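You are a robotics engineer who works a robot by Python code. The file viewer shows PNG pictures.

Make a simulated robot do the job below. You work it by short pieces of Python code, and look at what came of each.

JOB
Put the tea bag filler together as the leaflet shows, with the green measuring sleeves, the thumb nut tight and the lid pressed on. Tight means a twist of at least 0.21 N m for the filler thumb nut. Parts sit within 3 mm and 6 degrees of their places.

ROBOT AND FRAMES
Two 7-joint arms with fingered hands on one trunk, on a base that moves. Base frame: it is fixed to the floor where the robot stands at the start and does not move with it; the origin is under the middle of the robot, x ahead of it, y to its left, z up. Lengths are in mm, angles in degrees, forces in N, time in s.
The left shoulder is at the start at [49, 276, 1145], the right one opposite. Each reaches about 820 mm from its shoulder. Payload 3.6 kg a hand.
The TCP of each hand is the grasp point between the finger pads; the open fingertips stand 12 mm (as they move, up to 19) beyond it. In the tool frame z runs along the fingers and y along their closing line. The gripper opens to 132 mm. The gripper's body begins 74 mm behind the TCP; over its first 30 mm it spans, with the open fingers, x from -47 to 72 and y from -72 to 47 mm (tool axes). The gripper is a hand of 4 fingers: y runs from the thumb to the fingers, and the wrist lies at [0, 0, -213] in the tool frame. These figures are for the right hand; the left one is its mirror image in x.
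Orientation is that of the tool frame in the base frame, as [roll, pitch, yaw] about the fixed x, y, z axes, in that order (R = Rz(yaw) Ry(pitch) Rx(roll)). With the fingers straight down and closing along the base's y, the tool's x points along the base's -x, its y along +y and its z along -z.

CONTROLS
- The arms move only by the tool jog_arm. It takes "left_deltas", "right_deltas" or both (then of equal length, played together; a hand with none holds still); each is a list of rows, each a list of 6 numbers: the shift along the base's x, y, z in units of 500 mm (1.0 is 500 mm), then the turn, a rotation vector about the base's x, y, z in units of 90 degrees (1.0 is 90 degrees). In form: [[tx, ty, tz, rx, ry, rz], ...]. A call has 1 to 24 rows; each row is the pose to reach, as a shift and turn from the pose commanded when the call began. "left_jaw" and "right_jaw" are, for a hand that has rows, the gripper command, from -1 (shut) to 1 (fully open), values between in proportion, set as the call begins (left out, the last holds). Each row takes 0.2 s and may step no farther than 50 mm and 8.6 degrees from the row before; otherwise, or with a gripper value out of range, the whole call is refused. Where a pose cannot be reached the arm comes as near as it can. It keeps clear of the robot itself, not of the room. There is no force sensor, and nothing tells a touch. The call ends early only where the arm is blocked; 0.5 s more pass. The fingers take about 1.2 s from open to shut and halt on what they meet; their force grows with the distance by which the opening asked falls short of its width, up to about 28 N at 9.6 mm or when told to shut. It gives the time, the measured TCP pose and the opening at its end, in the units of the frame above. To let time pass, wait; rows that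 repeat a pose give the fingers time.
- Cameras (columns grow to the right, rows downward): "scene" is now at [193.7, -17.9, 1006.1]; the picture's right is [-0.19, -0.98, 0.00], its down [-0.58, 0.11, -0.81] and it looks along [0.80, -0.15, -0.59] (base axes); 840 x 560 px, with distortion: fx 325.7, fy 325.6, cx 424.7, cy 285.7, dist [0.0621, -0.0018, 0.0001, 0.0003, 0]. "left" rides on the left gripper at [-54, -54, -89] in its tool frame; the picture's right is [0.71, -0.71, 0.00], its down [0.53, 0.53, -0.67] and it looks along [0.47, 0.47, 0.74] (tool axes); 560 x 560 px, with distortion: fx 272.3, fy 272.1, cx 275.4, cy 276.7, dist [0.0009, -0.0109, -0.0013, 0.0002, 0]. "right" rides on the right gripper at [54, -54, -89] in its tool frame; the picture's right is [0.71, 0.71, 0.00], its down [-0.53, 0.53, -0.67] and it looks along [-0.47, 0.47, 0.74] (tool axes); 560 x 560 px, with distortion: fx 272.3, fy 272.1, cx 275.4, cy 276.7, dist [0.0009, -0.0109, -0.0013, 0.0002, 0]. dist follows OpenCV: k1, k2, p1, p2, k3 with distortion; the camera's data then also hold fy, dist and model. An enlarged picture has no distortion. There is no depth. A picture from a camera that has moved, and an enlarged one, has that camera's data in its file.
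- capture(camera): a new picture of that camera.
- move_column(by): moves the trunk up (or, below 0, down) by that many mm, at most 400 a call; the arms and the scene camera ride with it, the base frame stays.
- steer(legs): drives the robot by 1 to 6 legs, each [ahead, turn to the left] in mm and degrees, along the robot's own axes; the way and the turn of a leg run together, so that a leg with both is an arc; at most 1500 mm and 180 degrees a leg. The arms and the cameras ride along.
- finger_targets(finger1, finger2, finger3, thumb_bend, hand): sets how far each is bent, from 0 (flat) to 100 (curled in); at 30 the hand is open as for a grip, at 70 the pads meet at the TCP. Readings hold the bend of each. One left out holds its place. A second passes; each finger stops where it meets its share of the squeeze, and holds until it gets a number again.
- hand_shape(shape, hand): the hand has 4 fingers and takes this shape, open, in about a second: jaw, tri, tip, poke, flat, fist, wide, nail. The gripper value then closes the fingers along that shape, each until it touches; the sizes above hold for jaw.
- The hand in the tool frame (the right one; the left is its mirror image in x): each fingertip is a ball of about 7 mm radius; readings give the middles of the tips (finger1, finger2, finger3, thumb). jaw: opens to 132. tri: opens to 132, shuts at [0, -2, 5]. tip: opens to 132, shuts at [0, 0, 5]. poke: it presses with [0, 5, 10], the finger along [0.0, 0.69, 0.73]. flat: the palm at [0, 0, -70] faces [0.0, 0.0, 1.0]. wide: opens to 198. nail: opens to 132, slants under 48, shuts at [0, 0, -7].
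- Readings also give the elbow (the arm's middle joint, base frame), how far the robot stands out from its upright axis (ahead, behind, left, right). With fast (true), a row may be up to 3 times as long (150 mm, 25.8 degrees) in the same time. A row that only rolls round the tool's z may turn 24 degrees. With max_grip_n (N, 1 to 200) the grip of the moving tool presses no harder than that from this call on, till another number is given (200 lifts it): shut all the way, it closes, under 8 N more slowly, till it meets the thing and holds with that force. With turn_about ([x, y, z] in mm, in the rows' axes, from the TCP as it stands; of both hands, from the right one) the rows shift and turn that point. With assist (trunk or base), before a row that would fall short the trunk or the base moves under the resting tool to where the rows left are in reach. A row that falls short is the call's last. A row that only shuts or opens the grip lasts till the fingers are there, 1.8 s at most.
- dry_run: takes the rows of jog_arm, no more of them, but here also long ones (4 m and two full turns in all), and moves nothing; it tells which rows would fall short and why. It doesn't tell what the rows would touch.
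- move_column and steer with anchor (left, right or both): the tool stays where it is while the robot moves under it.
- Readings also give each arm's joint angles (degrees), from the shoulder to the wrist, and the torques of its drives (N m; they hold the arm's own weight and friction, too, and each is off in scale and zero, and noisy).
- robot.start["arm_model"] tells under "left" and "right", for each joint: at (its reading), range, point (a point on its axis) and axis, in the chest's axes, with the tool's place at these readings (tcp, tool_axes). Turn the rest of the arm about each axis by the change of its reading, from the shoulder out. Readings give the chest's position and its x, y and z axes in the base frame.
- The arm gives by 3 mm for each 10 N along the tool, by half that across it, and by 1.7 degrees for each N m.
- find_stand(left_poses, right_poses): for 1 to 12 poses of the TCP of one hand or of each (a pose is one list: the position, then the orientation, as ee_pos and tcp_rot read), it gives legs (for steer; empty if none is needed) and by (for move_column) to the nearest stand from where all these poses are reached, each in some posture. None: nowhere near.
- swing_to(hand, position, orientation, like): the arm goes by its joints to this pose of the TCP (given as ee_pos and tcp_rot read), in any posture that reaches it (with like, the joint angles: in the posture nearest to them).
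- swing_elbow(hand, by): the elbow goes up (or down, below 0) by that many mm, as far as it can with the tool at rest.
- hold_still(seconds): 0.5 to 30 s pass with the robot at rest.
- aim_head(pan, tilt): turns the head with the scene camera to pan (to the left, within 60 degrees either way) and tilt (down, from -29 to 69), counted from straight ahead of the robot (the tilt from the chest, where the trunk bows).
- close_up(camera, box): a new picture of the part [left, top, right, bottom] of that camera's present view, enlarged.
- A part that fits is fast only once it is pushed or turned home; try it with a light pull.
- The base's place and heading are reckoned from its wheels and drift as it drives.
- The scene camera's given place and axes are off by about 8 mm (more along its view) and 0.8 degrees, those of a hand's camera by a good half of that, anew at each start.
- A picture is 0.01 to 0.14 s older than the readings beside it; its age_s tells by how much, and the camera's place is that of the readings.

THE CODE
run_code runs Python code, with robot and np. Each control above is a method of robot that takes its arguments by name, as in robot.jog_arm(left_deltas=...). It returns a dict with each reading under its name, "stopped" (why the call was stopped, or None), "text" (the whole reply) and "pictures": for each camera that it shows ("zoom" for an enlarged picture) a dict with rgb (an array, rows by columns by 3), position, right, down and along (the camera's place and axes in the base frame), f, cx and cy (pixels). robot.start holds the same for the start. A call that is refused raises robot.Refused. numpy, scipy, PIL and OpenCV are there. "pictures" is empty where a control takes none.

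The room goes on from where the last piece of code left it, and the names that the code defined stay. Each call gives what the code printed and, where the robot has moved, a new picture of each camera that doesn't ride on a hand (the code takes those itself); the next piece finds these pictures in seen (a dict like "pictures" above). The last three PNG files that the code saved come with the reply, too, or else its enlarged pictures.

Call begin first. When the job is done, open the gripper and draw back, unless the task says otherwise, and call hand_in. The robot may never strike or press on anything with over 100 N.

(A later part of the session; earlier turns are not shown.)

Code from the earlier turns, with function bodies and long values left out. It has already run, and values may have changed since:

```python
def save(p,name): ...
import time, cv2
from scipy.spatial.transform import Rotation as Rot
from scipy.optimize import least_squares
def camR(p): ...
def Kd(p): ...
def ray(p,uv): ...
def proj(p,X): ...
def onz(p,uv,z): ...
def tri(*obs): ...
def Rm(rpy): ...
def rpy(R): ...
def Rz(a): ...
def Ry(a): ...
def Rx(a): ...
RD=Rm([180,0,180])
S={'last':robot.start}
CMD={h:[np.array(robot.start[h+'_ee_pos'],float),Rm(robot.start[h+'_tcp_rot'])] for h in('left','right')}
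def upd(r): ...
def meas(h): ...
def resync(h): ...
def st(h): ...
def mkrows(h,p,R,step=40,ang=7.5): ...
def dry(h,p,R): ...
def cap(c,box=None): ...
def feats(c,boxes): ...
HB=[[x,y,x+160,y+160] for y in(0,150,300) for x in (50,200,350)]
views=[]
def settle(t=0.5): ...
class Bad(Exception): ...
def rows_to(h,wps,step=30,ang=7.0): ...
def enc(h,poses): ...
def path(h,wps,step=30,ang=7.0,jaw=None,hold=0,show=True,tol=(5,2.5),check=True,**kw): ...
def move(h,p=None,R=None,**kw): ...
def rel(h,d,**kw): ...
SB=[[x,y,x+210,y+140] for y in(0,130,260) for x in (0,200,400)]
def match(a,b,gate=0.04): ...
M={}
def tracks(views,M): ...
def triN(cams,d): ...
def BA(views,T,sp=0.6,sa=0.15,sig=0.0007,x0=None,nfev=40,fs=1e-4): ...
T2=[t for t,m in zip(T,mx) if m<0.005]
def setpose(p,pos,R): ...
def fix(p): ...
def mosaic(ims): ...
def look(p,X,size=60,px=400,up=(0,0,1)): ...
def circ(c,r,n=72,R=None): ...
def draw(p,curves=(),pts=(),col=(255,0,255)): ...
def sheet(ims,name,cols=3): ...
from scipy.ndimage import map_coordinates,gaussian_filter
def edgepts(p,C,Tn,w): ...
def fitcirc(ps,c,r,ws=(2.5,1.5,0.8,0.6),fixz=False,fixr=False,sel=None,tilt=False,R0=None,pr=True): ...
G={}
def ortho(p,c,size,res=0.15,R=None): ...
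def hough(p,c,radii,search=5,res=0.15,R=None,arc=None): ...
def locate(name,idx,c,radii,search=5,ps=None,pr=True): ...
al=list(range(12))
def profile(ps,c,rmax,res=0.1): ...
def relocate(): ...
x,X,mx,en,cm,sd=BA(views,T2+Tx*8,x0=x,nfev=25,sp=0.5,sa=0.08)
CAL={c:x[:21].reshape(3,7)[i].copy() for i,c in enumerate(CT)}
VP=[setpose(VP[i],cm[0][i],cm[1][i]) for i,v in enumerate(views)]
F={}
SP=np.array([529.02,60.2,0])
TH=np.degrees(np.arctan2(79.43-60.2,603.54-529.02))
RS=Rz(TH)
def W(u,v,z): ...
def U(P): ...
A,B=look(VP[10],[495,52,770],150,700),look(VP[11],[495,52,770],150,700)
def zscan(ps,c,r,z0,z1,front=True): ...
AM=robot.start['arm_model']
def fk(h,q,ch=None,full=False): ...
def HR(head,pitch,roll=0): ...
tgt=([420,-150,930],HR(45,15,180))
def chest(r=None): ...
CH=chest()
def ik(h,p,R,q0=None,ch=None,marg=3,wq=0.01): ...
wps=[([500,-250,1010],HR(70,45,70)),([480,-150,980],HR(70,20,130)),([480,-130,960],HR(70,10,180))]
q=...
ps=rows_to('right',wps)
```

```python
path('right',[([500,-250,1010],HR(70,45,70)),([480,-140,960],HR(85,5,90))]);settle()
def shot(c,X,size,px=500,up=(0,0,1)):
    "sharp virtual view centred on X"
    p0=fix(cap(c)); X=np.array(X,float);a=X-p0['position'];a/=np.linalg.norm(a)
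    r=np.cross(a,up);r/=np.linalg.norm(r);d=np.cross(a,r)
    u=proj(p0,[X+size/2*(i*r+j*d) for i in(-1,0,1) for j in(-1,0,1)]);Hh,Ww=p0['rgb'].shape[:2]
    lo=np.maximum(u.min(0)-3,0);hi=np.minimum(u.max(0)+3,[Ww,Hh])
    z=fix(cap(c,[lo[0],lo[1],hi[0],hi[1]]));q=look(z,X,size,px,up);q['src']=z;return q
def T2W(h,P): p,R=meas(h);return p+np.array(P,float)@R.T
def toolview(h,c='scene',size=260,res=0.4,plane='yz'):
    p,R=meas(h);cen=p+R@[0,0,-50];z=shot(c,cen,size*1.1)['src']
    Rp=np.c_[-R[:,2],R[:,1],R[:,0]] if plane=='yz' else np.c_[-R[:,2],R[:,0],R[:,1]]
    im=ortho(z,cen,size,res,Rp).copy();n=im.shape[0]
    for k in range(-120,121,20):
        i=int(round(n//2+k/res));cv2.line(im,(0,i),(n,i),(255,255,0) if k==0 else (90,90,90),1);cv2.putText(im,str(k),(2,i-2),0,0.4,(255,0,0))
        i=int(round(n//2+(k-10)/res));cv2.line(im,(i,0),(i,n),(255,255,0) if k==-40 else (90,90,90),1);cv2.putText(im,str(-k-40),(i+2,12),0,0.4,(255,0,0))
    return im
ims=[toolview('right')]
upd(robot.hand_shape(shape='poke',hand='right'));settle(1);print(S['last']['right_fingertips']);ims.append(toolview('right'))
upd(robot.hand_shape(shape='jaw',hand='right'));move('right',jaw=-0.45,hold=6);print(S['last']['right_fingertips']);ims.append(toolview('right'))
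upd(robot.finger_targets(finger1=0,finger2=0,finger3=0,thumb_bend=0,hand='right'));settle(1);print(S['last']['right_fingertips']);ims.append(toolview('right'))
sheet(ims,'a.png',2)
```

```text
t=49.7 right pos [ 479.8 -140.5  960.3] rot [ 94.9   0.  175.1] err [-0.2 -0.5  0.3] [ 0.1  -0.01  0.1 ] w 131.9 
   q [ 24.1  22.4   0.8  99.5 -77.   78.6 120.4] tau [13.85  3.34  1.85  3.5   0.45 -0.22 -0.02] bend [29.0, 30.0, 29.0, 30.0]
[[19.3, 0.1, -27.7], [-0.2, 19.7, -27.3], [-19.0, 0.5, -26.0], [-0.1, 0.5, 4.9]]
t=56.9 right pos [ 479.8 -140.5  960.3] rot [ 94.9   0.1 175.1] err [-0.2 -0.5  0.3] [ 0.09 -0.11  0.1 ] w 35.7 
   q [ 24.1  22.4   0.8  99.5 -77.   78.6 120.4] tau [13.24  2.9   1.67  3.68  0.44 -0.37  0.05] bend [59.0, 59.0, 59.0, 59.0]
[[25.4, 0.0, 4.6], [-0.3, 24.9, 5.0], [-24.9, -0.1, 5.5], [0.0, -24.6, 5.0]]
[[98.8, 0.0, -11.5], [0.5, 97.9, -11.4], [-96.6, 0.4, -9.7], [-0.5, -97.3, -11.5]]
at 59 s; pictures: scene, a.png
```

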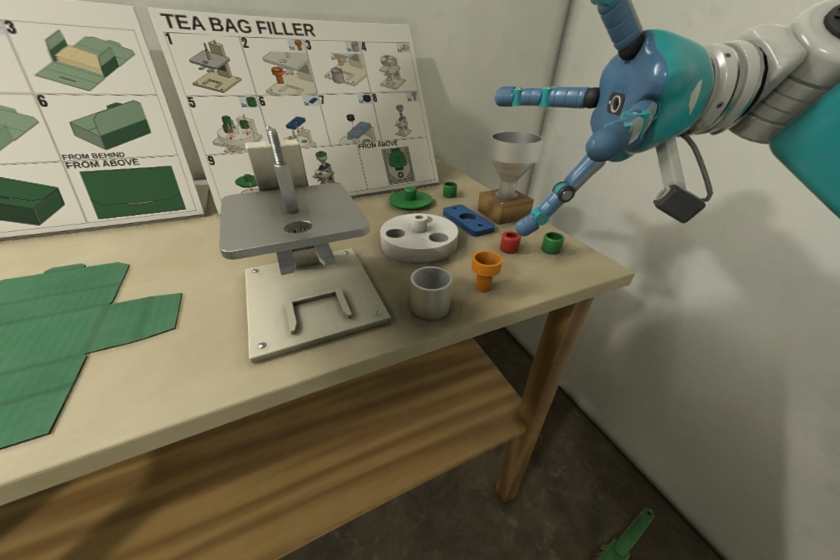

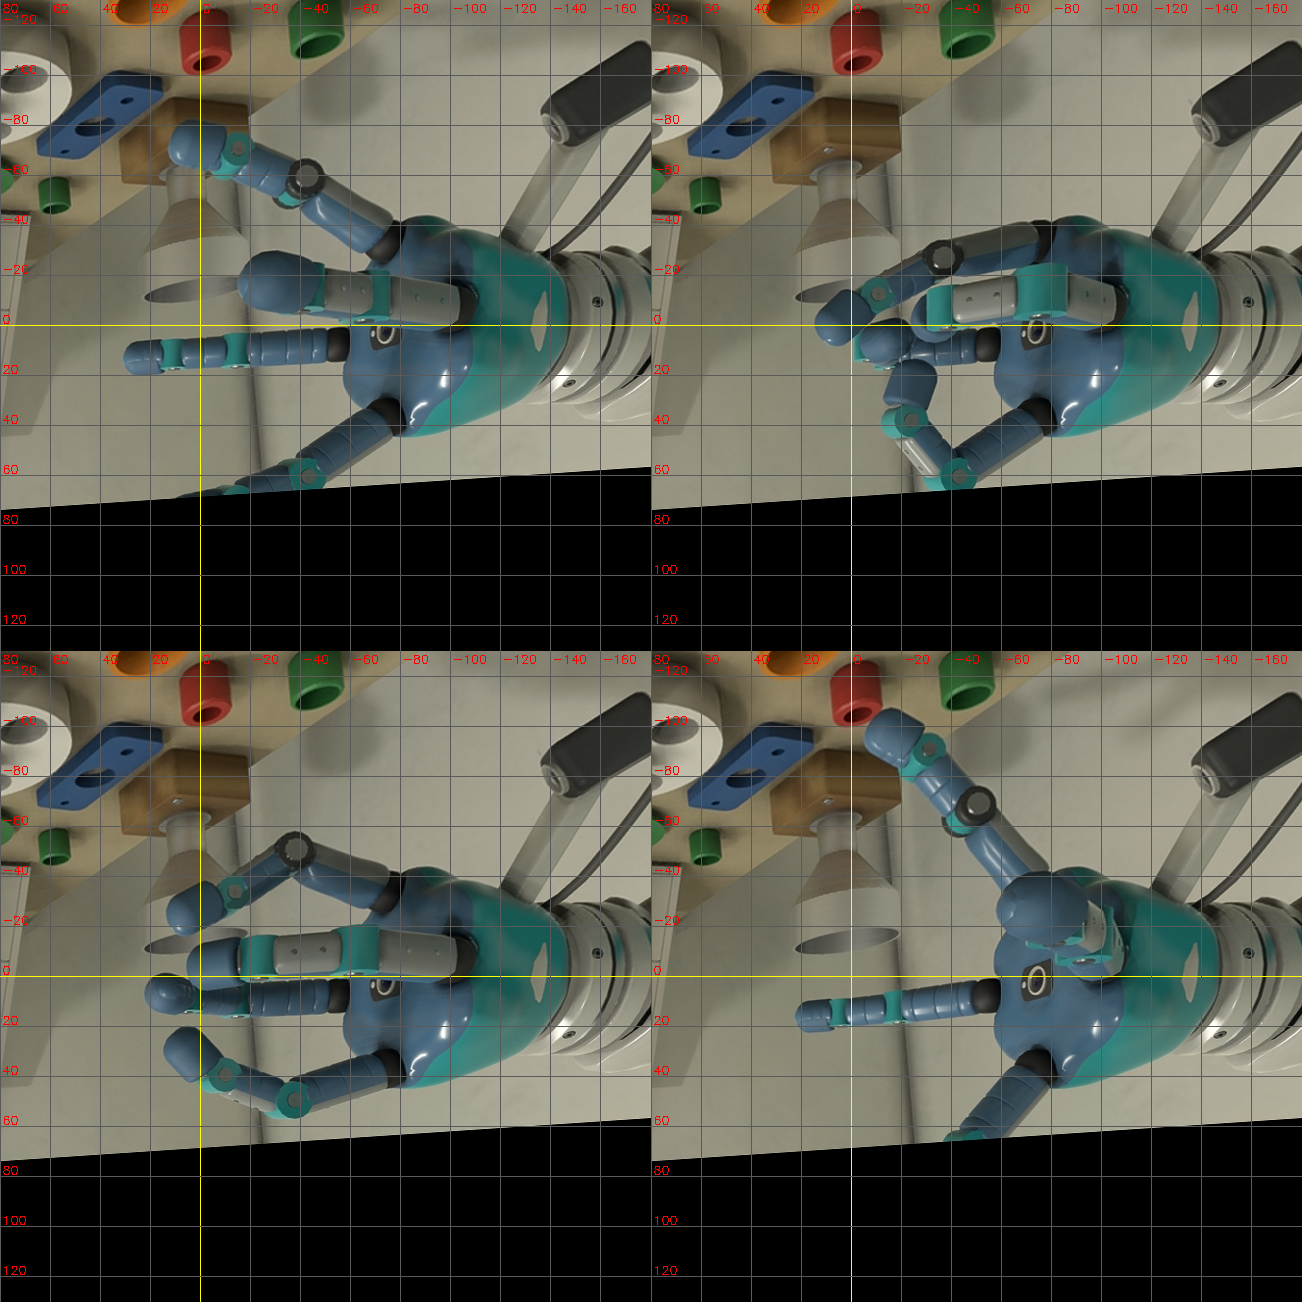

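```python
def gridview(p,u,v,z,size=300,res=0.4,g=20):
    im=ortho(p,W(u,v,z),size,res,RS@np.array([[0,-1,0],[-1,0,0],[0,0,-1.]])).copy();n=im.shape[0]
    for k in range(-400,401,g):
        i=int(round(n//2-(k-u)/res));cv2.line(im,(0,i),(n,i),(90,90,255),1);cv2.putText(im,'u%d'%k,(2,i-2),0,0.4,(255,0,0))
        i=int(round(n//2-(k-v)/res));cv2.line(im,(i,0),(i,n),(90,90,255),1);cv2.putText(im,str(k),(i+2,12),0,0.4,(255,0,0))
    return im
sheet([gridview(VP[11],-60,-100,761,330,0.45),gridview(VP[4],-60,-160,761,330,0.45),gridview(VP[5],0,0,873,200,0.28),gridview(VP[11],-60,-100,731,330,0.45)],'a.png',2)
```

```text
at 59 s; pictures: a.png
```

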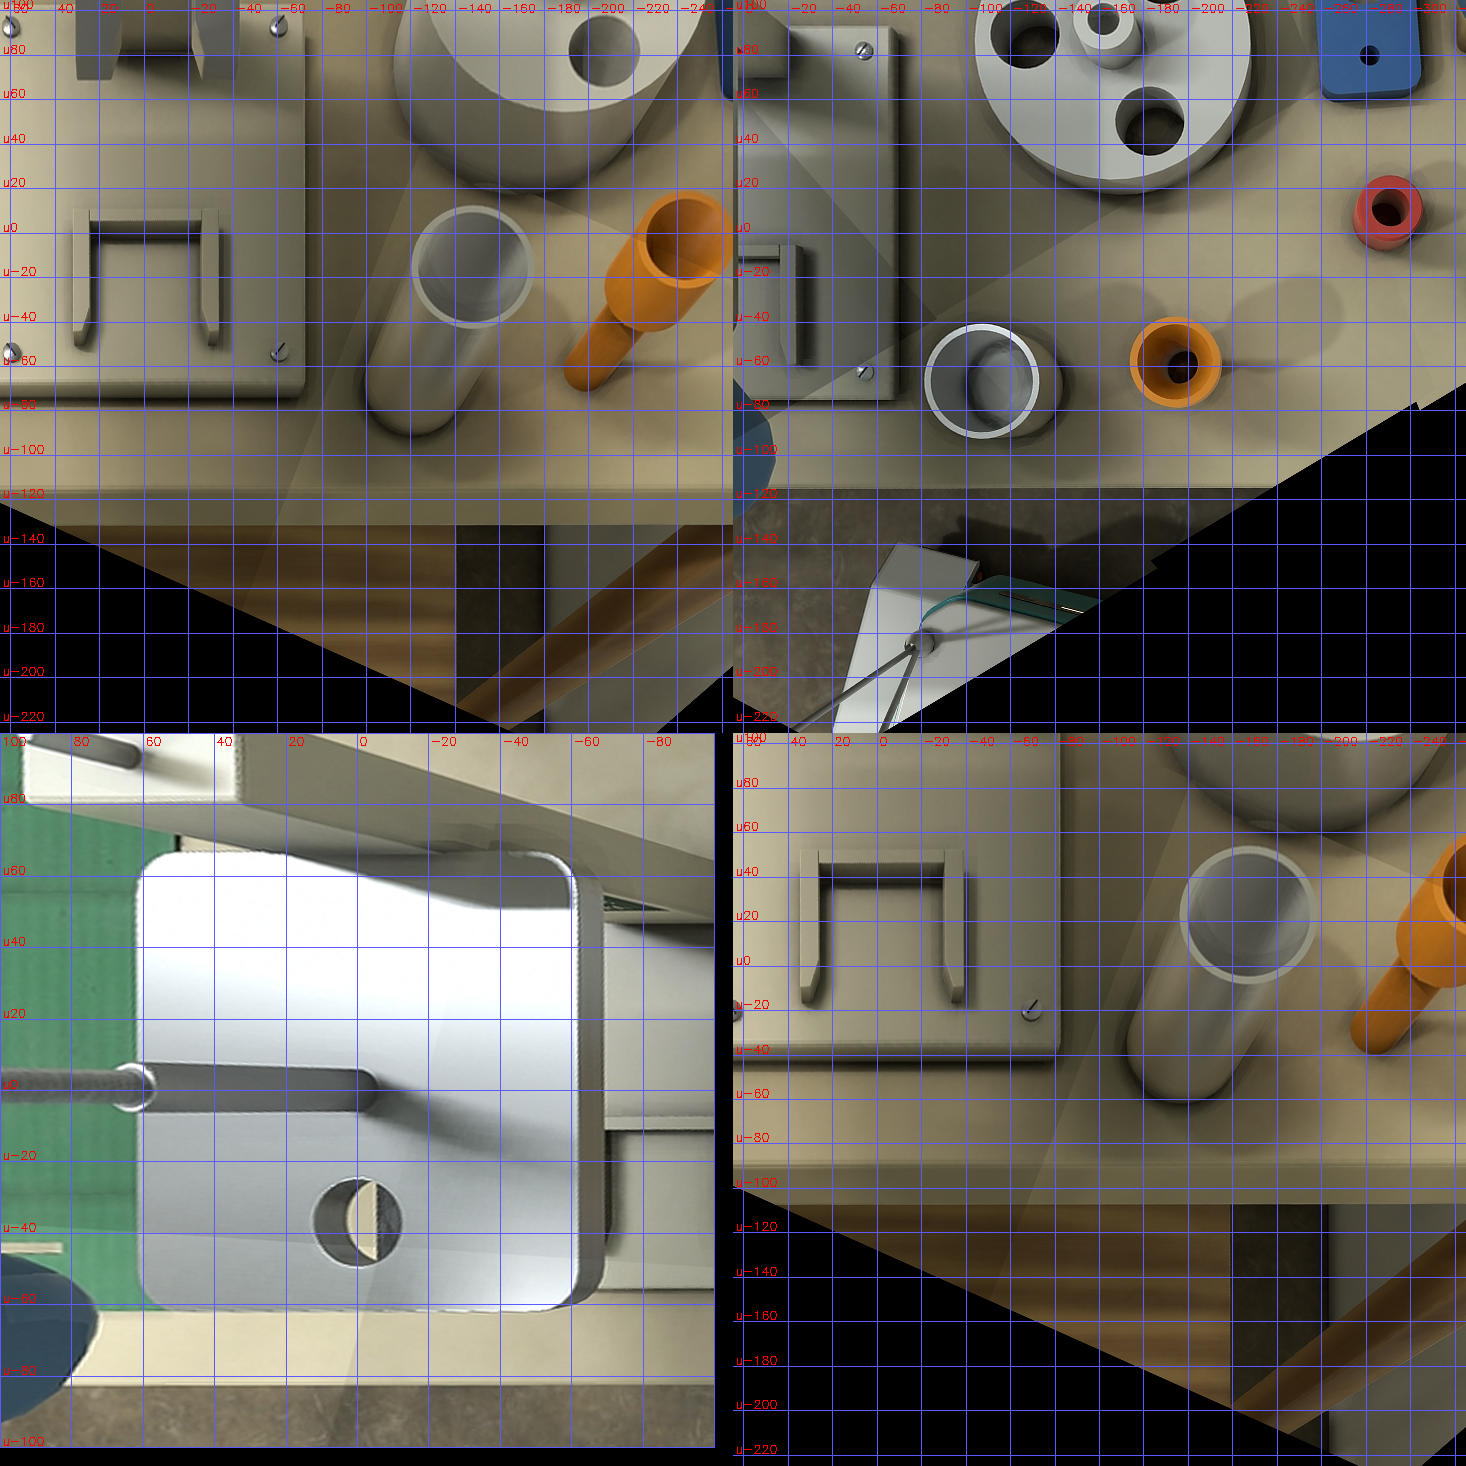

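```python
def sbox(P,u0,u1,v0,v1,z0,z1):
    c=np.array([u0+u1,v0+v1,z0+z1])/2;h=np.array([u1-u0,v1-v0,z1-z0])/2;q=np.abs(P-c)-h
    return np.linalg.norm(np.maximum(q,0),axis=1)+np.minimum(q.max(1),0)
def scyl(P,u,v,r,z0,z1):
    q=np.c_[np.hypot(P[:,0]-u,P[:,1]-v)-r,np.abs(P[:,2]-(z0+z1)/2)-(z1-z0)/2]
    return np.linalg.norm(np.maximum(q,0),axis=1)+np.minimum(q.max(1),0)
def cy(n,r,z0,z1): a=U(G[n]);return ('c',a[0],a[1],r,z0,z1)
OB={'table':('b',-115,500,-420,1200,740,761),'plate':('b',-75,90,-70,70,761,769),'railL':('b',-60,-7,23.5,31,769,775),'railR':('b',-60,-7,-31,-23.5,769,775),'railB':('b',-13.5,-7,-31,31,769,775),
 'deck':('b',-62,67,-62,62,865,873),'forkL':('b',-64,-10,10.5,24,843.5,848),'forkR':('b',-64,-10,-24,-10.5,843.5,848),'forkB':('b',-19,-5,-24,24,843.5,865),'post':('b',67,87,-25,25,769,919),'spindle':('c',0,0,6,873,946),'pin':('c',77,0,3,919,935),
 'cup':cy('cup',23,761,803),'spout':cy('spout',18,791,805),'spoutstem':cy('spout',10,761,791),'rotor':cy('rotor',58,761,785),'hub':cy('hub',12,785,805),'g1':cy('g1',14,761,785),'g2':cy('g2',14,761,785),'g3':cy('g3',14,761,785),'red':cy('red',14,761,785),'nut':cy('nut',14,761,778),'lid':cy('lid',42,761,770),'knob':cy('lid',12,770,788),
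 'hopper':cy('hopper',40,835,889),'hopper2':cy('hopper',25,790,835),'block':('b',83,150,-390,-322,761,791),'bridge':('b',55,170,-302,-254,761,771)}
FT=np.array([[7,45,-37,22,-9,7,5],[25,50,-38,36,-12,25,5],[51,55,-40,55,-12,51,5.5],[73,60,-43,71,-15,73,5],[98,68,-51,90,-30,98,-11]],float)
def finger(r):
    if r=='tuck': J=np.array([60,-43,38,-24,19,-27.])
    else: J=np.array([np.interp(r,FT[:,0],FT[:,k]) for k in range(1,7)])
    J=np.r_[33,-78,J].reshape(4,2)
    return np.vstack([J[i]+(J[i+1]-J[i])*t for i in range(3) for t in np.linspace(0,1,8 if i==0 else 5,endpoint=False)]+[J[3]])
def handsph(h,rs):
    s=1 if h=='right' else -1;P=[];Rr=[];N=[]
    for r,d,n in zip(rs,[(s,0),(0,1),(-s,0),(0,-1)],['f1','f2','f3','th']):
        J=finger(r);P+=list(np.c_[J[:,0]*d[0],J[:,0]*d[1],J[:,1]]);Rr+=[8.5]*(len(J)-1)+[7.5];N+=[n]*len(J)
    for a in np.linspace(0,2*np.pi,12,endpoint=False): P.append([30*np.cos(a),30*np.sin(a),-86]);Rr.append(16);N.append('palm')
    for z in(-113,-140,-175,-213): P.append([0,0,z]);Rr.append(45);N.append('wrist')
    for q,r in [((58*s,-58,-96),18),((70*s,-70,-112),20),((45*s,-45,-110),14)]: P.append(q);Rr.append(r);N.append('cam')
    return np.array(P,float),np.array(Rr),np.array(N)
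def leaflet(P):
    return (P-LF[0])@LF[1]
Xl=np.array([U(a) for a in X[:len(T2)]]);m=(Xl[:,0]>270)&(Xl[:,0]<450)&(Xl[:,2]>780)&(Xl[:,1]>-330)&(Xl[:,1]<0);c=np.median(Xl[m],0)
for it in range(3):
    c=Xl[m].mean(0);n=np.linalg.svd(Xl[m]-c)[2][2];n*=-np.sign(n[0]);m&=np.abs((Xl-c)@n)<(20,5,2)[it]
LF=(c,n);print('leaflet',c,n,'u at table',c[0]-(761-c[2])*n[2]/n[0],Xl[m].min(0),Xl[m].max(0))
def clear(h,p,R,rs,skip=(),top=3):
    P,Rr,N=handsph(h,rs);P=(np.array(p)+P@R.T-SP)@RS;out=[]
    for k,o in OB.items():
        if k in skip: continue
        d=(sbox if o[0]=='b' else scyl)(P,*o[1:])-Rr;i=d.argmin();out.append((round(float(d[i]),1),k,str(N[i])))
    d=leaflet(P)-Rr;i=d.argmin();out.append((round(float(d[i]),1),'leaflet',str(N[i])))
    return sorted(out)[:top]
def tcp_for(tipmid,R): return np.array(tipmid,float)-5*R[:,2]
for hd in [0,15,30]:
  for pt in [15,20,25,30]:
    R=HR(TH+hd,pt,180)
    print(hd,pt,'pick',clear('right',tcp_for([*G['spout'][:2],773],R),R,[98,17,98,17],('spoutstem',),2),'place',clear('right',tcp_for(W(-37,0,831),R),R,[98,17,45,17],('spout','spoutstem'),3))
```

```text
leaflet [ 369.89 -159.4   899.23] [-0.87 -0.02  0.5 ] u at table 290.10857813859724 [ 299.33 -309.11  780.11] [ 439.     -0.51 1023.9 ]
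0 15 pick [(4.3, 'table', 'f2'), (8.6, 'spout', 'f2')] place [(1.3, 'forkL', 'th'), (1.3, 'forkR', 'f2'), (9.0, 'plate', 'f3')]
0 20 pick [(4.5, 'table', 'f2'), (8.1, 'spout', 'th')] place [(0.3, 'forkL', 'th'), (0.3, 'forkR', 'f2'), (5.0, 'spindle', 'f1')]
0 25 pick [(4.5, 'table', 'f2'), (7.6, 'spout', 'f2')] place [(-3.4, 'spindle', 'f1'), (-0.6, 'forkL', 'th'), (-0.6, 'forkR', 'f2')]
0 30 pick [(4.5, 'table', 'f2'), (7.0, 'spout', 'f2')] place [(-11.6, 'spindle', 'f1'), (-1.5, 'forkL', 'th'), (-1.5, 'forkR', 'f2')]
15 15 pick [(4.3, 'table', 'f2'), (8.6, 'spout', 'th')] place [(-0.7, 'forkL', 'th'), (1.8, 'forkR', 'f2'), (9.0, 'plate', 'f3')]
15 20 pick [(4.5, 'table', 'f2'), (8.1, 'spout', 'f2')] place [(-2.3, 'forkL', 'th'), (1.0, 'forkR', 'f2'), (6.2, 'spindle', 'f1')]
15 25 pick [(4.5, 'table', 'f2'), (7.6, 'spout', 'th')] place [(-3.6, 'forkL', 'th'), (-0.5, 'spindle', 'f1'), (0.3, 'forkR', 'f2')]
15 30 pick [(4.5, 'table', 'f2'), (7.0, 'spout', 'f2')] place [(-4.5, 'forkL', 'th'), (-3.9, 'spindle', 'f1'), (-0.5, 'forkR', 'f2')]
30 15 pick [(4.3, 'table', 'f2'), (8.6, 'spout', 'f2')] place [(0.0, 'forkL', 'th'), (1.7, 'forkR', 'f2'), (6.2, 'railR', 'f3')]
30 20 pick [(4.5, 'table', 'f2'), (8.1, 'spout', 'f2')] place [(-1.3, 'forkL', 'th'), (1.0, 'forkR', 'f2'), (5.6, 'deck', 'f2')]
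30 25 pick [(4.5, 'table', 'f2'), (7.6, 'spout', 'f2')] place [(-2.6, 'forkL', 'th'), (0.1, 'deck', 'f2'), (0.2, 'forkR', 'f2')]
30 30 pick [(4.5, 'table', 'f2'), (7.0, 'spout', 'f2')] place [(-5.3, 'deck', 'f2'), (-3.8, 'forkL', 'th'), (-0.6, 'forkR', 'f2')]
at 59 s; pictures: none, as the robot has not moved
```

```python
for ro in [0,90,180,-90]:
  for hd in [5,15]:
    R=HR(TH+hd,15,ro)
    for q0 in ([24,22,0,100,-77,78,120],[20,40,-20,120,-120,50,-40],[20,40,-20,120,60,-50,0]):
        qa,ea=ik('right',tcp_for([*G['spout'][:2],771],R),R,q0);qb,eb=ik('right',tcp_for(W(-37,0,829),R),R,qa);qc,ec=ik('right',tcp_for(W(-120,0,829),R),R,qb)
        print(ro,hd,qa.round(),round(ea,1),qb.round(),round(eb,1),qc.round(),round(ec,1))
```

```text
0 5 [  -5.   -2.  -12.  107. -161.   26.   67.] 0.0 [  -6.  -20.  -25.   99. -161.   18.   51.] 42.4 [ -28.  -20.  -34.  111. -161.   16.   42.] 32.0
0 5 [ 10.  30. -41. 107. -31. -32. -29.] 0.0 [ 19.   2. -52. 101. -40. -53. -37.] 0.0 [  8.   6. -60. 114. -48. -57. -38.] 0.0
0 5 [  7.  26. -36. 107. -27. -29. -38.] 0.0 [ 14.  -2. -48. 101. -41. -48. -44.] 0.0 [  2.   3. -56. 114. -48. -51. -44.] 0.0
0 15 [   0.   13.  -17.  105. -146.   25.   67.] 0.0 [  -4.  -20.  -23.  102. -161.   29.   51.] 21.6 [ -24.  -20.  -32.  115. -161.   29.   43.] 14.9
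0 15 [  -2.  -14.    6.  105. -134.   45.   27.] 0.0 [  -4.  -20.  -23.  102. -161.   29.   51.] 21.6 [ -24.  -20.  -32.  115. -161.   29.   43.] 14.9
0 15 [  9.  32. -37. 106. -10. -19. -50.] 0.0 [ 15.   4. -46. 104. -25. -41. -54.] 0.0 [  3.   7. -52. 117. -32. -44. -55.] 0.0
90 5 [  -6.  -20.    3.  106. -145.   35.  123.] 0.0 [  -6.  -20.  -25.   99. -161.   18.  141.] 42.4 [ -28.  -20.  -34.  111. -161.   16.  132.] 32.0
90 5 [   5.   25.  -26.  106. -161.   22. -169.] 34.4 [  18.    9.  -36.  104. -161.   36. -169.] 82.8 [   6.   14.  -38.  119. -161.   38. -169.] 92.7
90 5 [ -4.   2. -15. 107.  13. -25. -13.] 0.0 [ -2. -20. -34. 100. -36. -32.  15.] 0.0 [-18. -14. -44. 113. -40. -31.  16.] 0.0
90 15 [  -3.  -11.    2.  105. -134.   42.  121.] 0.0 [  -4.  -20.  -23.  102. -161.   29.  141.] 21.6 [ -24.  -20.  -32.  115. -161.   29.  133.] 14.9
90 15 [   7.   30.  -30.  105. -161.   18. -169.] 11.9 [  20.   12.  -39.  104. -161.   35. -169.] 57.4 [   9.   18.  -41.  119. -161.   37. -169.] 68.4
90 15 [  1.  17. -20. 105.  29. -23. -14.] 0.0 [ -1. -17. -30. 103.  -8. -32. -10.] 0.0 [-17. -12. -39. 116. -11. -32. -11.] 0.0
180 5 [  4.  21. -31. 107. -20. -26. 129.] 0.0 [  8.  -8. -43. 101. -41. -43. 127.] 0.0 [ -5.  -3. -51. 114. -47. -44. 128.] 0.0
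180 5 [  -5.   -2.  -12.  107. -161.   26. -113.] 0.0 [  -6.  -20.  -25.   99. -161.   18. -129.] 42.4 [ -28.  -20.  -34.  111. -161.   16. -138.] 32.0
180 5 [ -6. -19.   2. 106.  35. -35.  35.] 0.0 [ -2. -20. -34. 100. -36. -32. 105.] 0.0 [-18. -14. -44. 113. -40. -31. 106.] 0.0
180 15 [ 11.  35. -39. 106. -16. -20. 139.] 0.0 [ 19.   7. -50. 104. -27. -43. 133.] 0.0 [  7.  11. -55. 118. -34. -47. 132.] 0.0
180 15 [   3.   22.  -25.  105. -161.   20.  -89.] 0.0 [  -4.  -20.  -23.  102. -161.   29. -129.] 21.6 [ -24.  -20.  -32.  115. -161.   29. -137.] 14.8
180 15 [ -3.  -5.  -3. 105.  45. -38.  38.] 0.0 [ -3. -20. -28. 103.  -5. -32.  74.] 0.0 [-19. -14. -38. 116.  -8. -31.  74.] 0.0
-90 5 [  -5.   -2.  -12.  107. -161.   26.  -23.] 0.0 [  -6.  -20.  -25.   99. -161.   18.  -39.] 42.4 [ -28.  -20.  -34.  111. -161.   16.  -48.] 32.0
-90 5 [  -5.   -7.   -8.  107. -155.   28.  -34.] 0.0 [  -6.  -20.  -25.   99. -161.   18.  -39.] 42.4 [ -28.  -20.  -34.  111. -161.   16.  -48.] 32.0
-90 5 [  5.  23. -33. 107. 157.  27.  45.] 0.0 [ 11.  -5. -45. 101. 139.  45.  41.] 0.0 [ -2.  -0. -53. 114. 132.  47.  41.] 0.0
-90 15 [   3.   22.  -25.  105. -161.   20.    1.] 0.0 [  -4.  -20.  -23.  102. -161.   29.  -39.] 21.6 [ -24.  -20.  -32.  115. -161.   29.  -47.] 14.8
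-90 15 [  -1.    8.  -13.  105. -141.   28.  -34.] 0.0 [  -4.  -20.  -23.  102. -161.   29.  -39.] 21.6 [ -24.  -20.  -32.  115. -161.   29.  -47.] 14.8
-90 15 [ 12.  36. -41. 106. 160.  21.  55.] 0.0 [ 21.   9. -52. 104. 152.  45.  47.] 0.0 [  9.  13. -57. 118. 145.  49.  46.] 0.0
at 59 s; pictures: none, as the robot has not moved
```

```python
upd(robot.hand_shape(shape='jaw',hand='right'))
move('right',[470,-260,980],HR(70,10,90))
def addview(c):
    v=feats(c,HB if c!='scene' else SB);views.append(v);j=len(views)-1
    for i in range(j): M[i,j]=match(views[i],v)
    print('view',j,[len(M[i,j]) for i in range(j)]);return v
ims=[]
for p,R in [([560,120,1080],Rz(90)@RD),([540,170,1040],Ry(-20)@Rz(60)@RD),([560,100,1080],Rz(20)@RD),([480,160,1020],Ry(-30)@Rx(-15)@Rz(50)@RD)]:
    try: move('left',p,R,show=False)
    except Bad as e: print(e);continue
    settle();st('left');addview('left');ims.append(cap('left'))
sheet(ims,'a.png',2)
```

```text
t=61.5 right pos [ 470.  -262.   979.9] rot [ 99.8  -0.1 160. ] err [ 0.  -2.  -0.1] [ 0.22  0.03 -0.  ] w 132.1 
   q [ 14.5  32.8  14.6 108.7 -76.3  77.5 128.3] tau [10.77  5.08  2.07  3.17  0.36 -0.43  0.04] bend [30.0, 30.0, 30.0, 28.0]
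t=65.0 left pos [ 558.   120.5 1080.3] rot [180.   -0.1 -90.2] err [-2.   0.5  0.3] [-0.1  0.  -0.2] w 131.8 
   q [107.2  38.6 -77.3  68.1 -73.   97.8  52.9] tau [15.78  5.58  4.35 -0.6   0.07  0.02 -0.06] bend [30.0, 30.0, 30.0, 30.0]
view 12 [0, 2, 1, 2, 0, 1, 1, 5, 0, 0, 2, 3]
t=67.0 left pos [ 537.6  171.  1039.2] rot [-162.6   10.1 -118.6] err [-2.4  1.  -0.8] [ 0.27 -0.04 -0.1 ] w 131.8 
   q [102.6  56.7 -79.9 103.8 -91.2  80.6  39.6] tau [14.1   3.35  5.81 -0.88 -0.14  0.09 -0.03] bend [30.0, 30.0, 30.0, 30.0]
view 13 [0, 2, 0, 1, 3, 1, 2, 2, 1, 0, 0, 4, 22]
t=70.1 left pos [ 559.4  101.8 1081.1] rot [ 180.     0.1 -159.9] err [-0.6  1.8  1.1] [ 0.03 -0.09  0.1 ] w 131.8 
   q [107.1  35.3 -75.8  65.4 -74.5  98.5 -16.2] tau [15.96  5.6   5.28 -0.31 -0.01  0.06 -0.07] bend [30.0, 30.0, 30.0, 30.0]
view 14 [0, 1, 0, 0, 2, 1, 1, 3, 1, 1, 2, 2, 7, 12]
t=72.8 left pos [ 479.4  160.1 1020.8] rot [-147.6    8.7 -131.8] err [-0.6  0.1  0.8] [-0.05 -0.2  -0.28] w 131.8 
   q [  93.    69.8  -74.6  128.8 -104.7   65.    41.6] tau [11.55  4.05  5.55 -0.92 -0.2  -0.11 -0.07] bend [30.0, 30.0, 30.0, 30.0]
view 15 [0, 1, 3, 2, 1, 1, 3, 1, 2, 1, 1, 4, 13, 35, 7]
at 73 s; pictures: scene, a.png
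```

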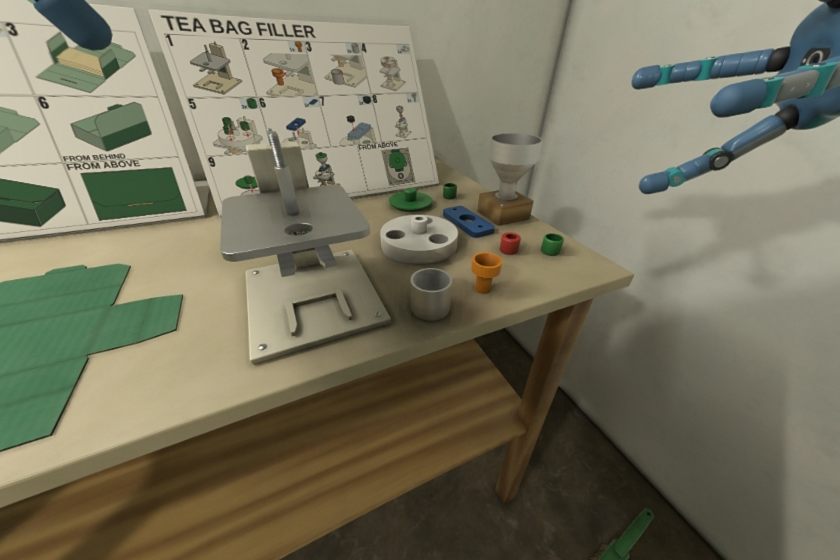

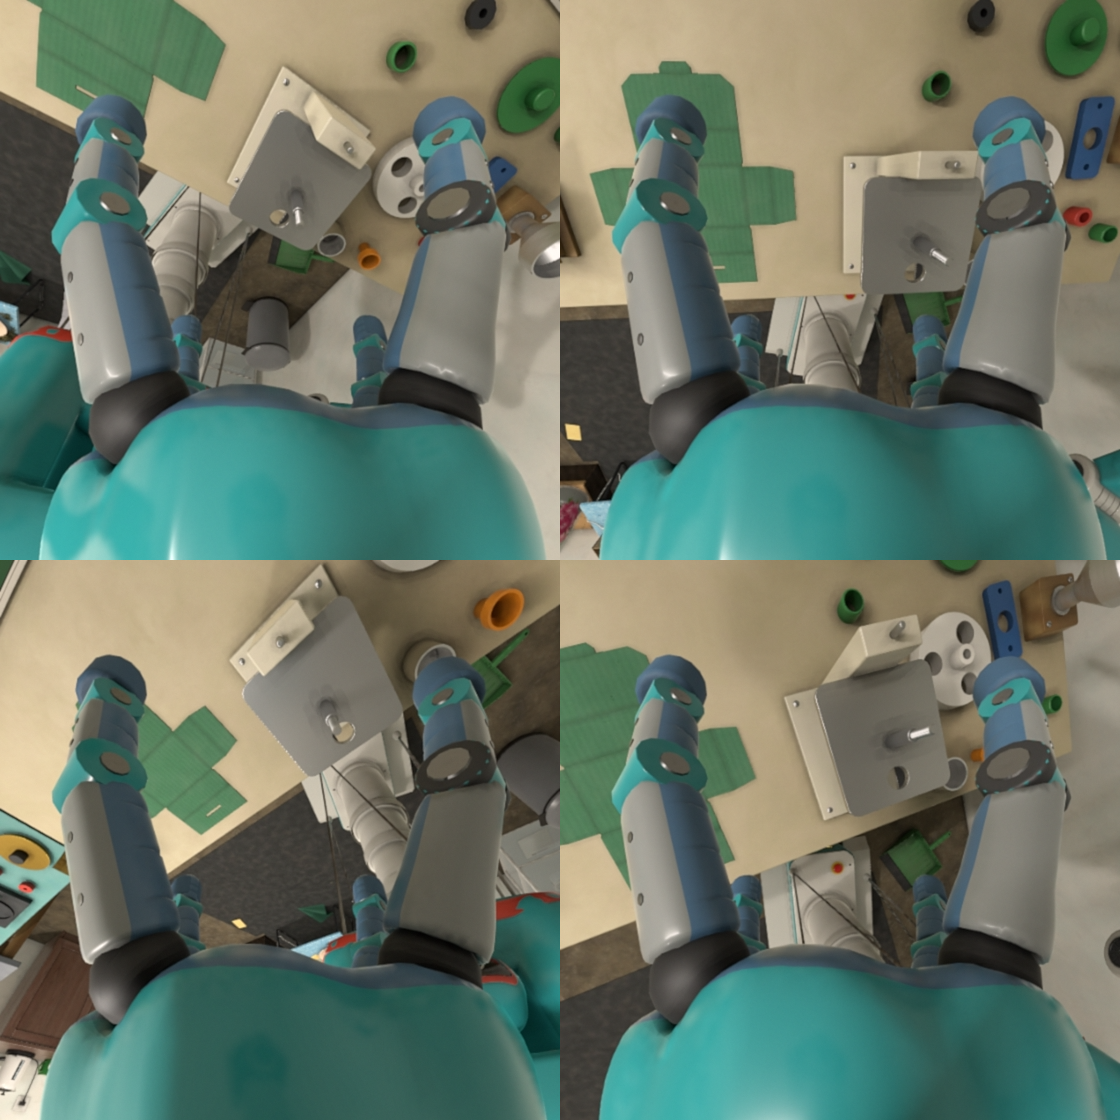

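```python
RAD={'cup':[20.5,23],'spout':[15,18],'hub':[6.3,12],'g1':[11.35,13],'g2':[11.35,13],'g3':[11.35,13],'rh1':[14.5],'rh2':[14.5],'rh3':[14.5],'b1':[4.3],'b2':[3.2],'bridge':[14.3],'deckhole':[12.2],'lid':[42],'rotor':[58.1],'spindle':[3.0],'hopper':[37.4,40]}
def inview(p,P,m=10):
    if (np.array(P)-p['position'])@camR(p)[:,2]<30: return False
    u=proj(p,P)[0];Hh,Ww=p['rgb'].shape[:2];return m<u[0]<Ww-m and m<u[1]<Hh-m
def findall(p,names,search,thr=0.6):
    o={}
    for n in names:
        if not inview(p,G[n]): continue
        P,s=hough(p,G[n],RAD[n],search)
        if s>thr: d=(P-p['position'])@camR(p);o[n]=(d[:2]/d[2],s,P-G[n])
    return o
LV=[dict(mosaic(v['ims'])) for v in views[12:16]]
for it,se in enumerate([10,3]):
    ob=[findall(fix(p),[n for n in RAD if it or RAD[n][-1]>5],se) for p in LV]
    for o in ob: print({n:(round(v[1],2),v[2][:2].round(1).tolist()) for n,v in o.items()})
    def f(c):
        out=[]
        for p,o in zip(LV,ob):
            R=camR(p);pos=p['position']+R@c[:3];R=R@Rot.from_rotvec(c[3:6],degrees=True).as_matrix()
            for n,v in o.items(): d=(G[n]-pos)@R;out+=list(d[:2]-v[0]*d[2])
        return np.array(out)
    s=least_squares(f,np.zeros(6),loss='cauchy',f_scale=1.0);CAL['left'][:6]=s.x;print(s.x,np.abs(s.fun).mean(),np.abs(s.fun).max())
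```

```text
{'cup': (0.98, [-0.4, 0.0]), 'spout': (0.87, [-1.0, 1.0]), 'g2': (0.89, [-3.1, -2.3]), 'rh1': (0.99, [-2.2, 0.7]), 'rh3': (0.98, [-2.3, -0.0]), 'deckhole': (0.76, [1.4, -1.0])}
{'g2': (0.87, [-3.1, -1.2]), 'deckhole': (0.7, [2.4, -0.8])}
{'deckhole': (0.75, [1.0, -0.5])}
{'cup': (0.64, [0.3, 2.7]), 'hub': (0.79, [-3.4, 3.5]), 'g1': (0.81, [-3.4, 8.5]), 'g2': (0.86, [-3.7, -1.0]), 'rh1': (0.61, [-2.8, 3.6]), 'rh2': (0.79, [-4.4, 3.7]), 'rh3': (0.66, [-3.0, 2.3]), 'bridge': (0.94, [-5.9, 6.0]), 'deckhole': (0.69, [1.7, -0.3])}
[-4.55  5.9  -3.84  0.71  0.48  0.08] 0.31411994223432477 1.3586990291124579
{'cup': (0.99, [0.0, -0.1]), 'spout': (0.89, [0.0, 0.1]), 'g2': (0.89, [-0.0, -0.7]), 'rh1': (0.99, [-0.0, -0.3]), 'rh3': (0.99, [-0.0, -0.3]), 'b2': (0.98, [0.3, -0.7]), 'deckhole': (0.81, [-0.1, 0.1])}
{'g2': (0.9, [-0.1, -1.5]), 'deckhole': (0.76, [0.1, -0.6])}
{'deckhole': (0.77, [1.4, 0.4])}
{'cup': (0.71, [0.2, 0.6]), 'hub': (0.88, [0.1, 0.5]), 'g1': (0.89, [-0.1, -0.2]), 'g2': (0.92, [0.1, -0.1]), 'rh1': (0.67, [0.2, 0.5]), 'rh2': (0.93, [0.3, 0.3]), 'rh3': (0.72, [0.3, 0.4]), 'b1': (0.99, [0.1, -0.1]), 'b2': (0.98, [0.2, -0.2]), 'bridge': (0.94, [0.2, -0.3]), 'deckhole': (0.74, [0.4, 1.1])}
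[-3.71  6.18 -3.94  0.72  0.4   0.03] 0.29414412723641936 1.422288512350434
at 73 s; pictures: none, as the robot has not moved
```

```python
def cam_in_tool(h):
    p=fix(cap(h));tp,R=meas(h);return R.T@(p['position']-tp),R.T@camR(p)
CIT={h:cam_in_tool(h) for h in('left','right')};print(CIT)
def tcp_for_cam(h,cp,tg,roll,uv=(280,220)):
    a=np.array(tg,float)-cp;a/=np.linalg.norm(a)
    d=np.array([(uv[0]-275.4)/272.3,(uv[1]-276.7)/272.1,1]);d/=np.linalg.norm(d)
    r=np.cross(a,[0,0,1]);r/=np.linalg.norm(r);Rw=np.c_[r,np.cross(a,r),a]@Rz(roll)
    rc=np.cross([0,1,0],d);rc/=np.linalg.norm(rc);Rl=np.c_[rc,np.cross(d,rc),d]
    R=Rw@Rl.T@CIT[h][1].T;return np.array(cp)-R@CIT[h][0],R
for roll in range(0,360,30):
    p,R=tcp_for_cam('left',W(-45,290,880),W(-45,0,850),roll)
    best=min((ik('left',p,R,q0) for q0 in ([93,70,-75,128,-104,65,41],[20,40,-20,110,-70,60,0],[20,40,-20,110,60,-60,0])),key=lambda a:round(a[1])*1000-min(np.min(a[0]-np.array(AM['left']['range'])[:,0]),np.min(np.array(AM['left']['range'])[:,1]-a[0])))
    print(roll,U(p).round(),R[:,2],best[0].round(),round(best[1],1),clear('left',p,R,[73]*4,top=1))
```

```text
{'left': (array([-54.64, -49.86, -96.81]), array([[ 0.7 ,  0.53,  0.47],
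       [-0.71,  0.53,  0.46],
       [-0.  , -0.66,  0.75]])), 'right': (array([ 54.83, -58.8 , -87.46]), array([[ 0.71, -0.53, -0.47],
       [ 0.7 ,  0.53,  0.47],
       [-0.  , -0.66,  0.75]]))}
0 [-46. 172. 851.] [ 0.24 -0.88  0.4 ] [  8.  17.   4.  77. 131. -83.  33.] 0.0 [(-40.2, 'table', 'wrist')]
30 [-37. 171. 853.] [ 0.   -0.94  0.34] [ 19.  18.   5.  64. 126. -99.   7.] 0.0 [(-26.0, 'table', 'wrist')]
60 [-31. 171. 859.] [-0.18 -0.97  0.17] [  27.   22.    3.   60.  119. -107.  -18.] 0.0 [(16.8, 'table', 'wrist')]
90 [-28. 170. 867.] [-0.26 -0.96 -0.07] [ 39.  49. -44.  67. -31.  86. 122.] 0.0 [(44.4, 'table', 'f3')]
120 [-30. 169. 875.] [-0.21 -0.92 -0.32] [ 53.  64. -69.  82. -22.  68.  93.] 0.0 [(40.4, 'table', 'th')]
150 [-36. 169. 882.] [-0.05 -0.86 -0.51] [ 34.  62. -36.  98. -56.  63.  95.] 0.0 [(48.6, 'table', 'th')]
180 [-44. 168. 884.] [ 0.19 -0.79 -0.58] [ 22.  61. -24. 114. 101. -55. -93.] 0.1 [(70.5, 'table', 'f1')]
210 [-53. 168. 882.] [ 0.43 -0.74 -0.52] [   6.   42.   -6.  125. -105.   62.   69.] 0.0 [(49.7, 'table', 'f1')]
240 [-59. 169. 876.] [ 0.61 -0.71 -0.35] [  -5.   30.   -2.  129. -112.   52.   35.] 0.0 [(42.7, 'table', 'f1')]
270 [-62. 170. 868.] [ 0.69 -0.71 -0.11] [-11.  32.  -7. 123. -92.  31. -16.] 0.0 [(44.3, 'table', 'f2')]
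300 [-60. 171. 860.] [ 0.64 -0.75  0.14] [-11.  16.   1. 110. -67.  48. -75.] 0.0 [(20.3, 'table', 'f2')]
330 [-54. 171. 854.] [ 0.48 -0.82  0.33] [  -3.   13.    5.   93.  -55.   67. -114.] 0.0 [(-22.1, 'table', 'wrist')]
at 73 s; pictures: none, as the robot has not moved
```

```python
pL,RL=tcp_for_cam('left',W(-45,310,885),W(-45,0,850),200)
wps=[(pL+[0,30,130],RL),(pL,RL)]
print(min(clear('left',p,R,[73]*4,top=1) for p,R in rows_to('left',wps)))
path('left',wps);settle()
RG=HR(TH+8,15,180);dG=np.r_[RG[:2,2],0];dG/=np.linalg.norm(dG)
pk=tcp_for([*G['spout'][:2],770.7],RG)
pre=pk-60*dG+[0,0,170]
q,e=ik('right',pre,RG,[4,21,-31,107,-20,-26,129]);print(pre,q,e)
sheet([cap('left'),shot('left',W(-45,0,840),160,560)],'a.png',2)
```

```text
[(59.4, 'table', 'f1')]
t=77.4 left pos [431.  227.2 888. ] rot [152.8 -50.5 -31.3] err [-2.47 -2.81  0.72] [ 0.14  0.24 -0.04] w 131.8 
   q [ 57.1  88.7 -79.3 125.6 -53.6  12.7  55.4] tau [ 9.53  8.32  4.6   1.61  0.16 -0.22 -0.05] bend [30.0, 30.0, 30.0, 30.0]
[ 459.57 -172.33  941.99] [ -3.04 -17.9   -0.6  141.    19.84 -68.15  57.73] 4.227052028379095
at 78 s; pictures: scene, a.png
```

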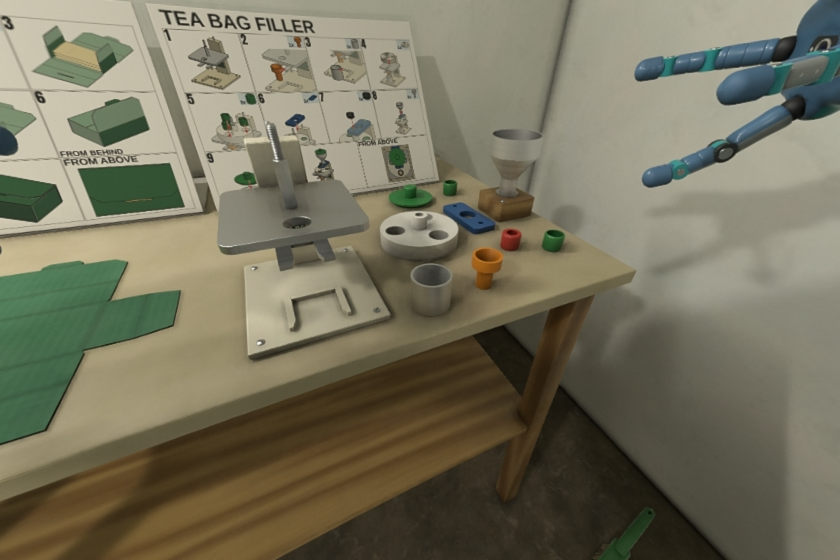

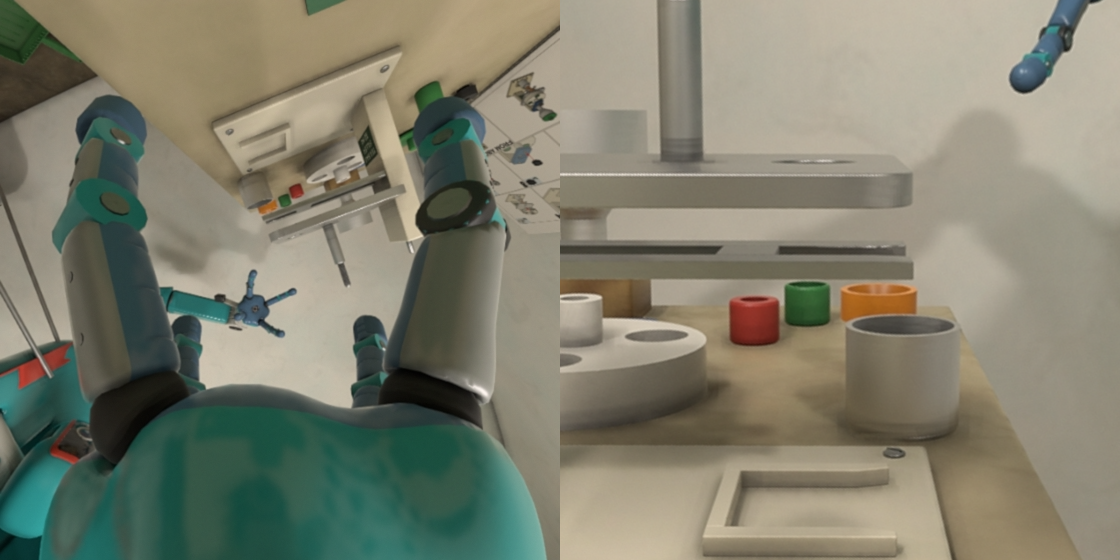

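```python
r=upd(robot.move_column(by=80,anchor='left'));print(r['text'])
resync('left');resync('right')
qs=[4,21,-31,107,-20,-26,129]
for nm,p in [('pre',pk-20*dG+[0,0,170]),('back',pk-70*dG+[0,0,10]),('pick',pk),('front',tcp_for(W(-110,0,829),RG)),('place',tcp_for(W(-37,0,829),RG))]:
    q,e=ik('right',p,RG,qs,wq=0.02);print(nm,p,q.round(),round(e,1),fk('right',q,full=True)[2][[3,5]].round().tolist())
```

```text
t: 79.7
left_ee_pos: [430.8, 226.3, 887.1]
left_tcp_rot: [152.8, -50.5, -31.3]
left_width: 131.8
left_shape: jaw
left_bend: [30.0, 30.0, 30.0, 30.0]
left_fingertips: [[-73.0, 0.4, 5.2], [-0.3, 73.0, 4.7], [73.5, -0.2, 5.2], [-0.3, -73.2, 5.1]]
left_joint angles: [42.1, 77.8, -74.4, 115.5, -53.2, 11.6, 44.0]
left_joint torques: [9.27, 9.57, 4.41, 2.3, 0.01, -0.31, -0.09]
left_elbow: [162.2, 563.5, 1160.0]
right_ee_pos: [470.6, -260.1, 1058.8]
right_tcp_rot: [99.9, -0.1, 160.3]
right_width: 132.1
right_shape: jaw
right_bend: [30.0, 30.0, 30.0, 28.0]
right_fingertips: [[73.0, 0.5, 5.1], [1.1, 73.1, 4.9], [-72.8, 0.0, 5.4], [0.1, -72.6, 4.3]]
right_joint angles: [12.6, 59.4, -7.7, 107.5, -50.8, 51.6, 113.9]
right_joint torques: [10.08, 6.3, 4.28, 2.01, 0.4, -0.27, 0.02]
right_elbow: [102.7, -543.5, 1051.5]
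trunk travel left (down, up): [-480.0, 196.0]
robot x, y, heading: [1.8, -2.1, -0.0]
stands out: [550.0, 259.0, 636.0, 621.0]
chest position: [28.8, 0.5, 1203.6]
chest axes: [[0.9994, -0.0001, -0.0358], [0.0001, 1.0, 0.0], [0.0358, 0.0, 0.9994]]
head pan, tilt: [-10.7, 34.6]
pre [ 496.54 -157.04  941.99] [  7.  32. -32. 125.  -7. -41. 127.] 0.0 [[103.0, -431.0, 932.0], [307.0, -236.0, 997.0]]
back [ 450.33 -176.15  781.99] [-10.  21. -28. 101. -24.  -8. 128.] 0.0 [[9.0, -379.0, 908.0], [260.0, -255.0, 837.0]]
pick [ 515.02 -149.4   771.99] [  2.  15. -28.  89. -24.  -8. 128.] 0.0 [[73.0, -352.0, 898.0], [325.0, -228.0, 827.0]]
front [418.05  30.87 830.29] [-11.  -6. -43.  99. -52. -23. 130.] 0.0 [[2.0, -229.0, 898.0], [228.0, -48.0, 885.0]]
place [488.73  49.11 830.29] [  3. -10. -38.  87. -48. -24. 132.] 0.0 [[75.0, -212.0, 899.0], [299.0, -30.0, 885.0]]
at 80 s; pictures: scene
```

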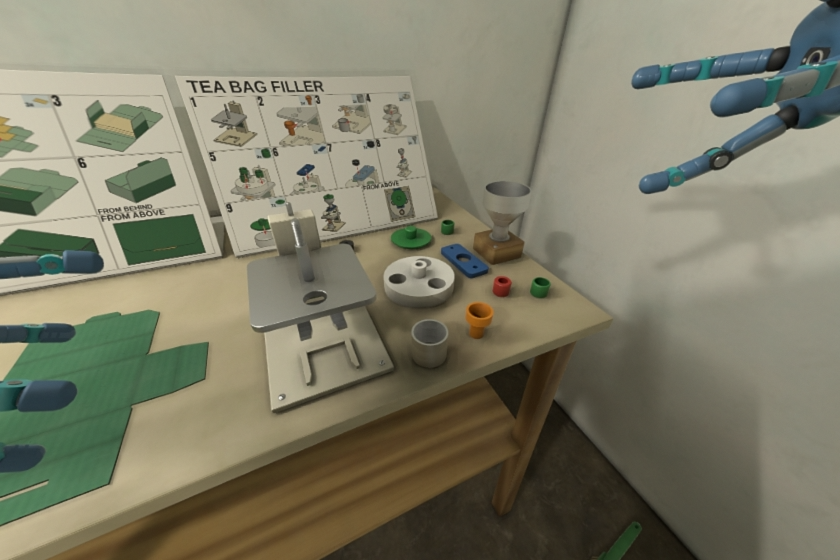

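```python
def swing(h,p,R,like,rs=[73]*4,minc=25):
    q1,e=ik(h,p,R,like,wq=0.02);q0=np.array(S['last'][h+'_joint angles']);ch=chest()
    c=min(clear(h,*fk(h,q0+(q1-q0)*t,ch),rs,top=1) for t in np.linspace(0,1,25));print('swing',q1.round(),round(e,1),c)
    if e>2 or c[0][0]<minc: raise Bad('swing not clear')
    r=upd(robot.swing_to(hand=h,position=[float(a) for a in p],orientation=[float(a) for a in rpy(R)],like=[float(a) for a in q1]))
    CMD[h]=[np.array(p,float),R.copy()];st(h);return r
swing('right',pk-20*dG+[0,0,200],RG,[10,45,-40,125,-20,-41,127])
settle();st('right')
sheet([cap('right'),cap('left')],'a.png',2)
```

```text
swing [ 13.  38. -36. 129.  -8. -47. 136.] 0.0 [(90.0, 'spout', 'f3')]
t=82.6 right pos [ 496.9 -158.1  973.1] rot [180.  -75.   22.4] err [ 0.36 -1.06  1.11] [-0.   -0.   -0.07] w 132.0 
   q [ 14.8  40.4 -38.1 129.3  -8.9 -47.9 139.6] tau [ 8.06  2.15  2.45  3.22 -0.51  0.33  0.02] bend [30.0, 30.0, 30.0, 28.0]
t=83.1 right pos [ 497.2 -157.6  971.8] rot [179.7 -75.   22.7] err [ 0.66 -0.56 -0.19] [-0.07 -0.03 -0.06] w 132.0 
   q [ 14.7  40.4 -38.1 129.2  -9.  -47.7 139.5] tau [ 8.58  2.95  2.67  3.63 -0.42  0.33  0.01] bend [30.0, 30.0, 30.0, 28.0]
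at 83 s; pictures: scene, a.png
```

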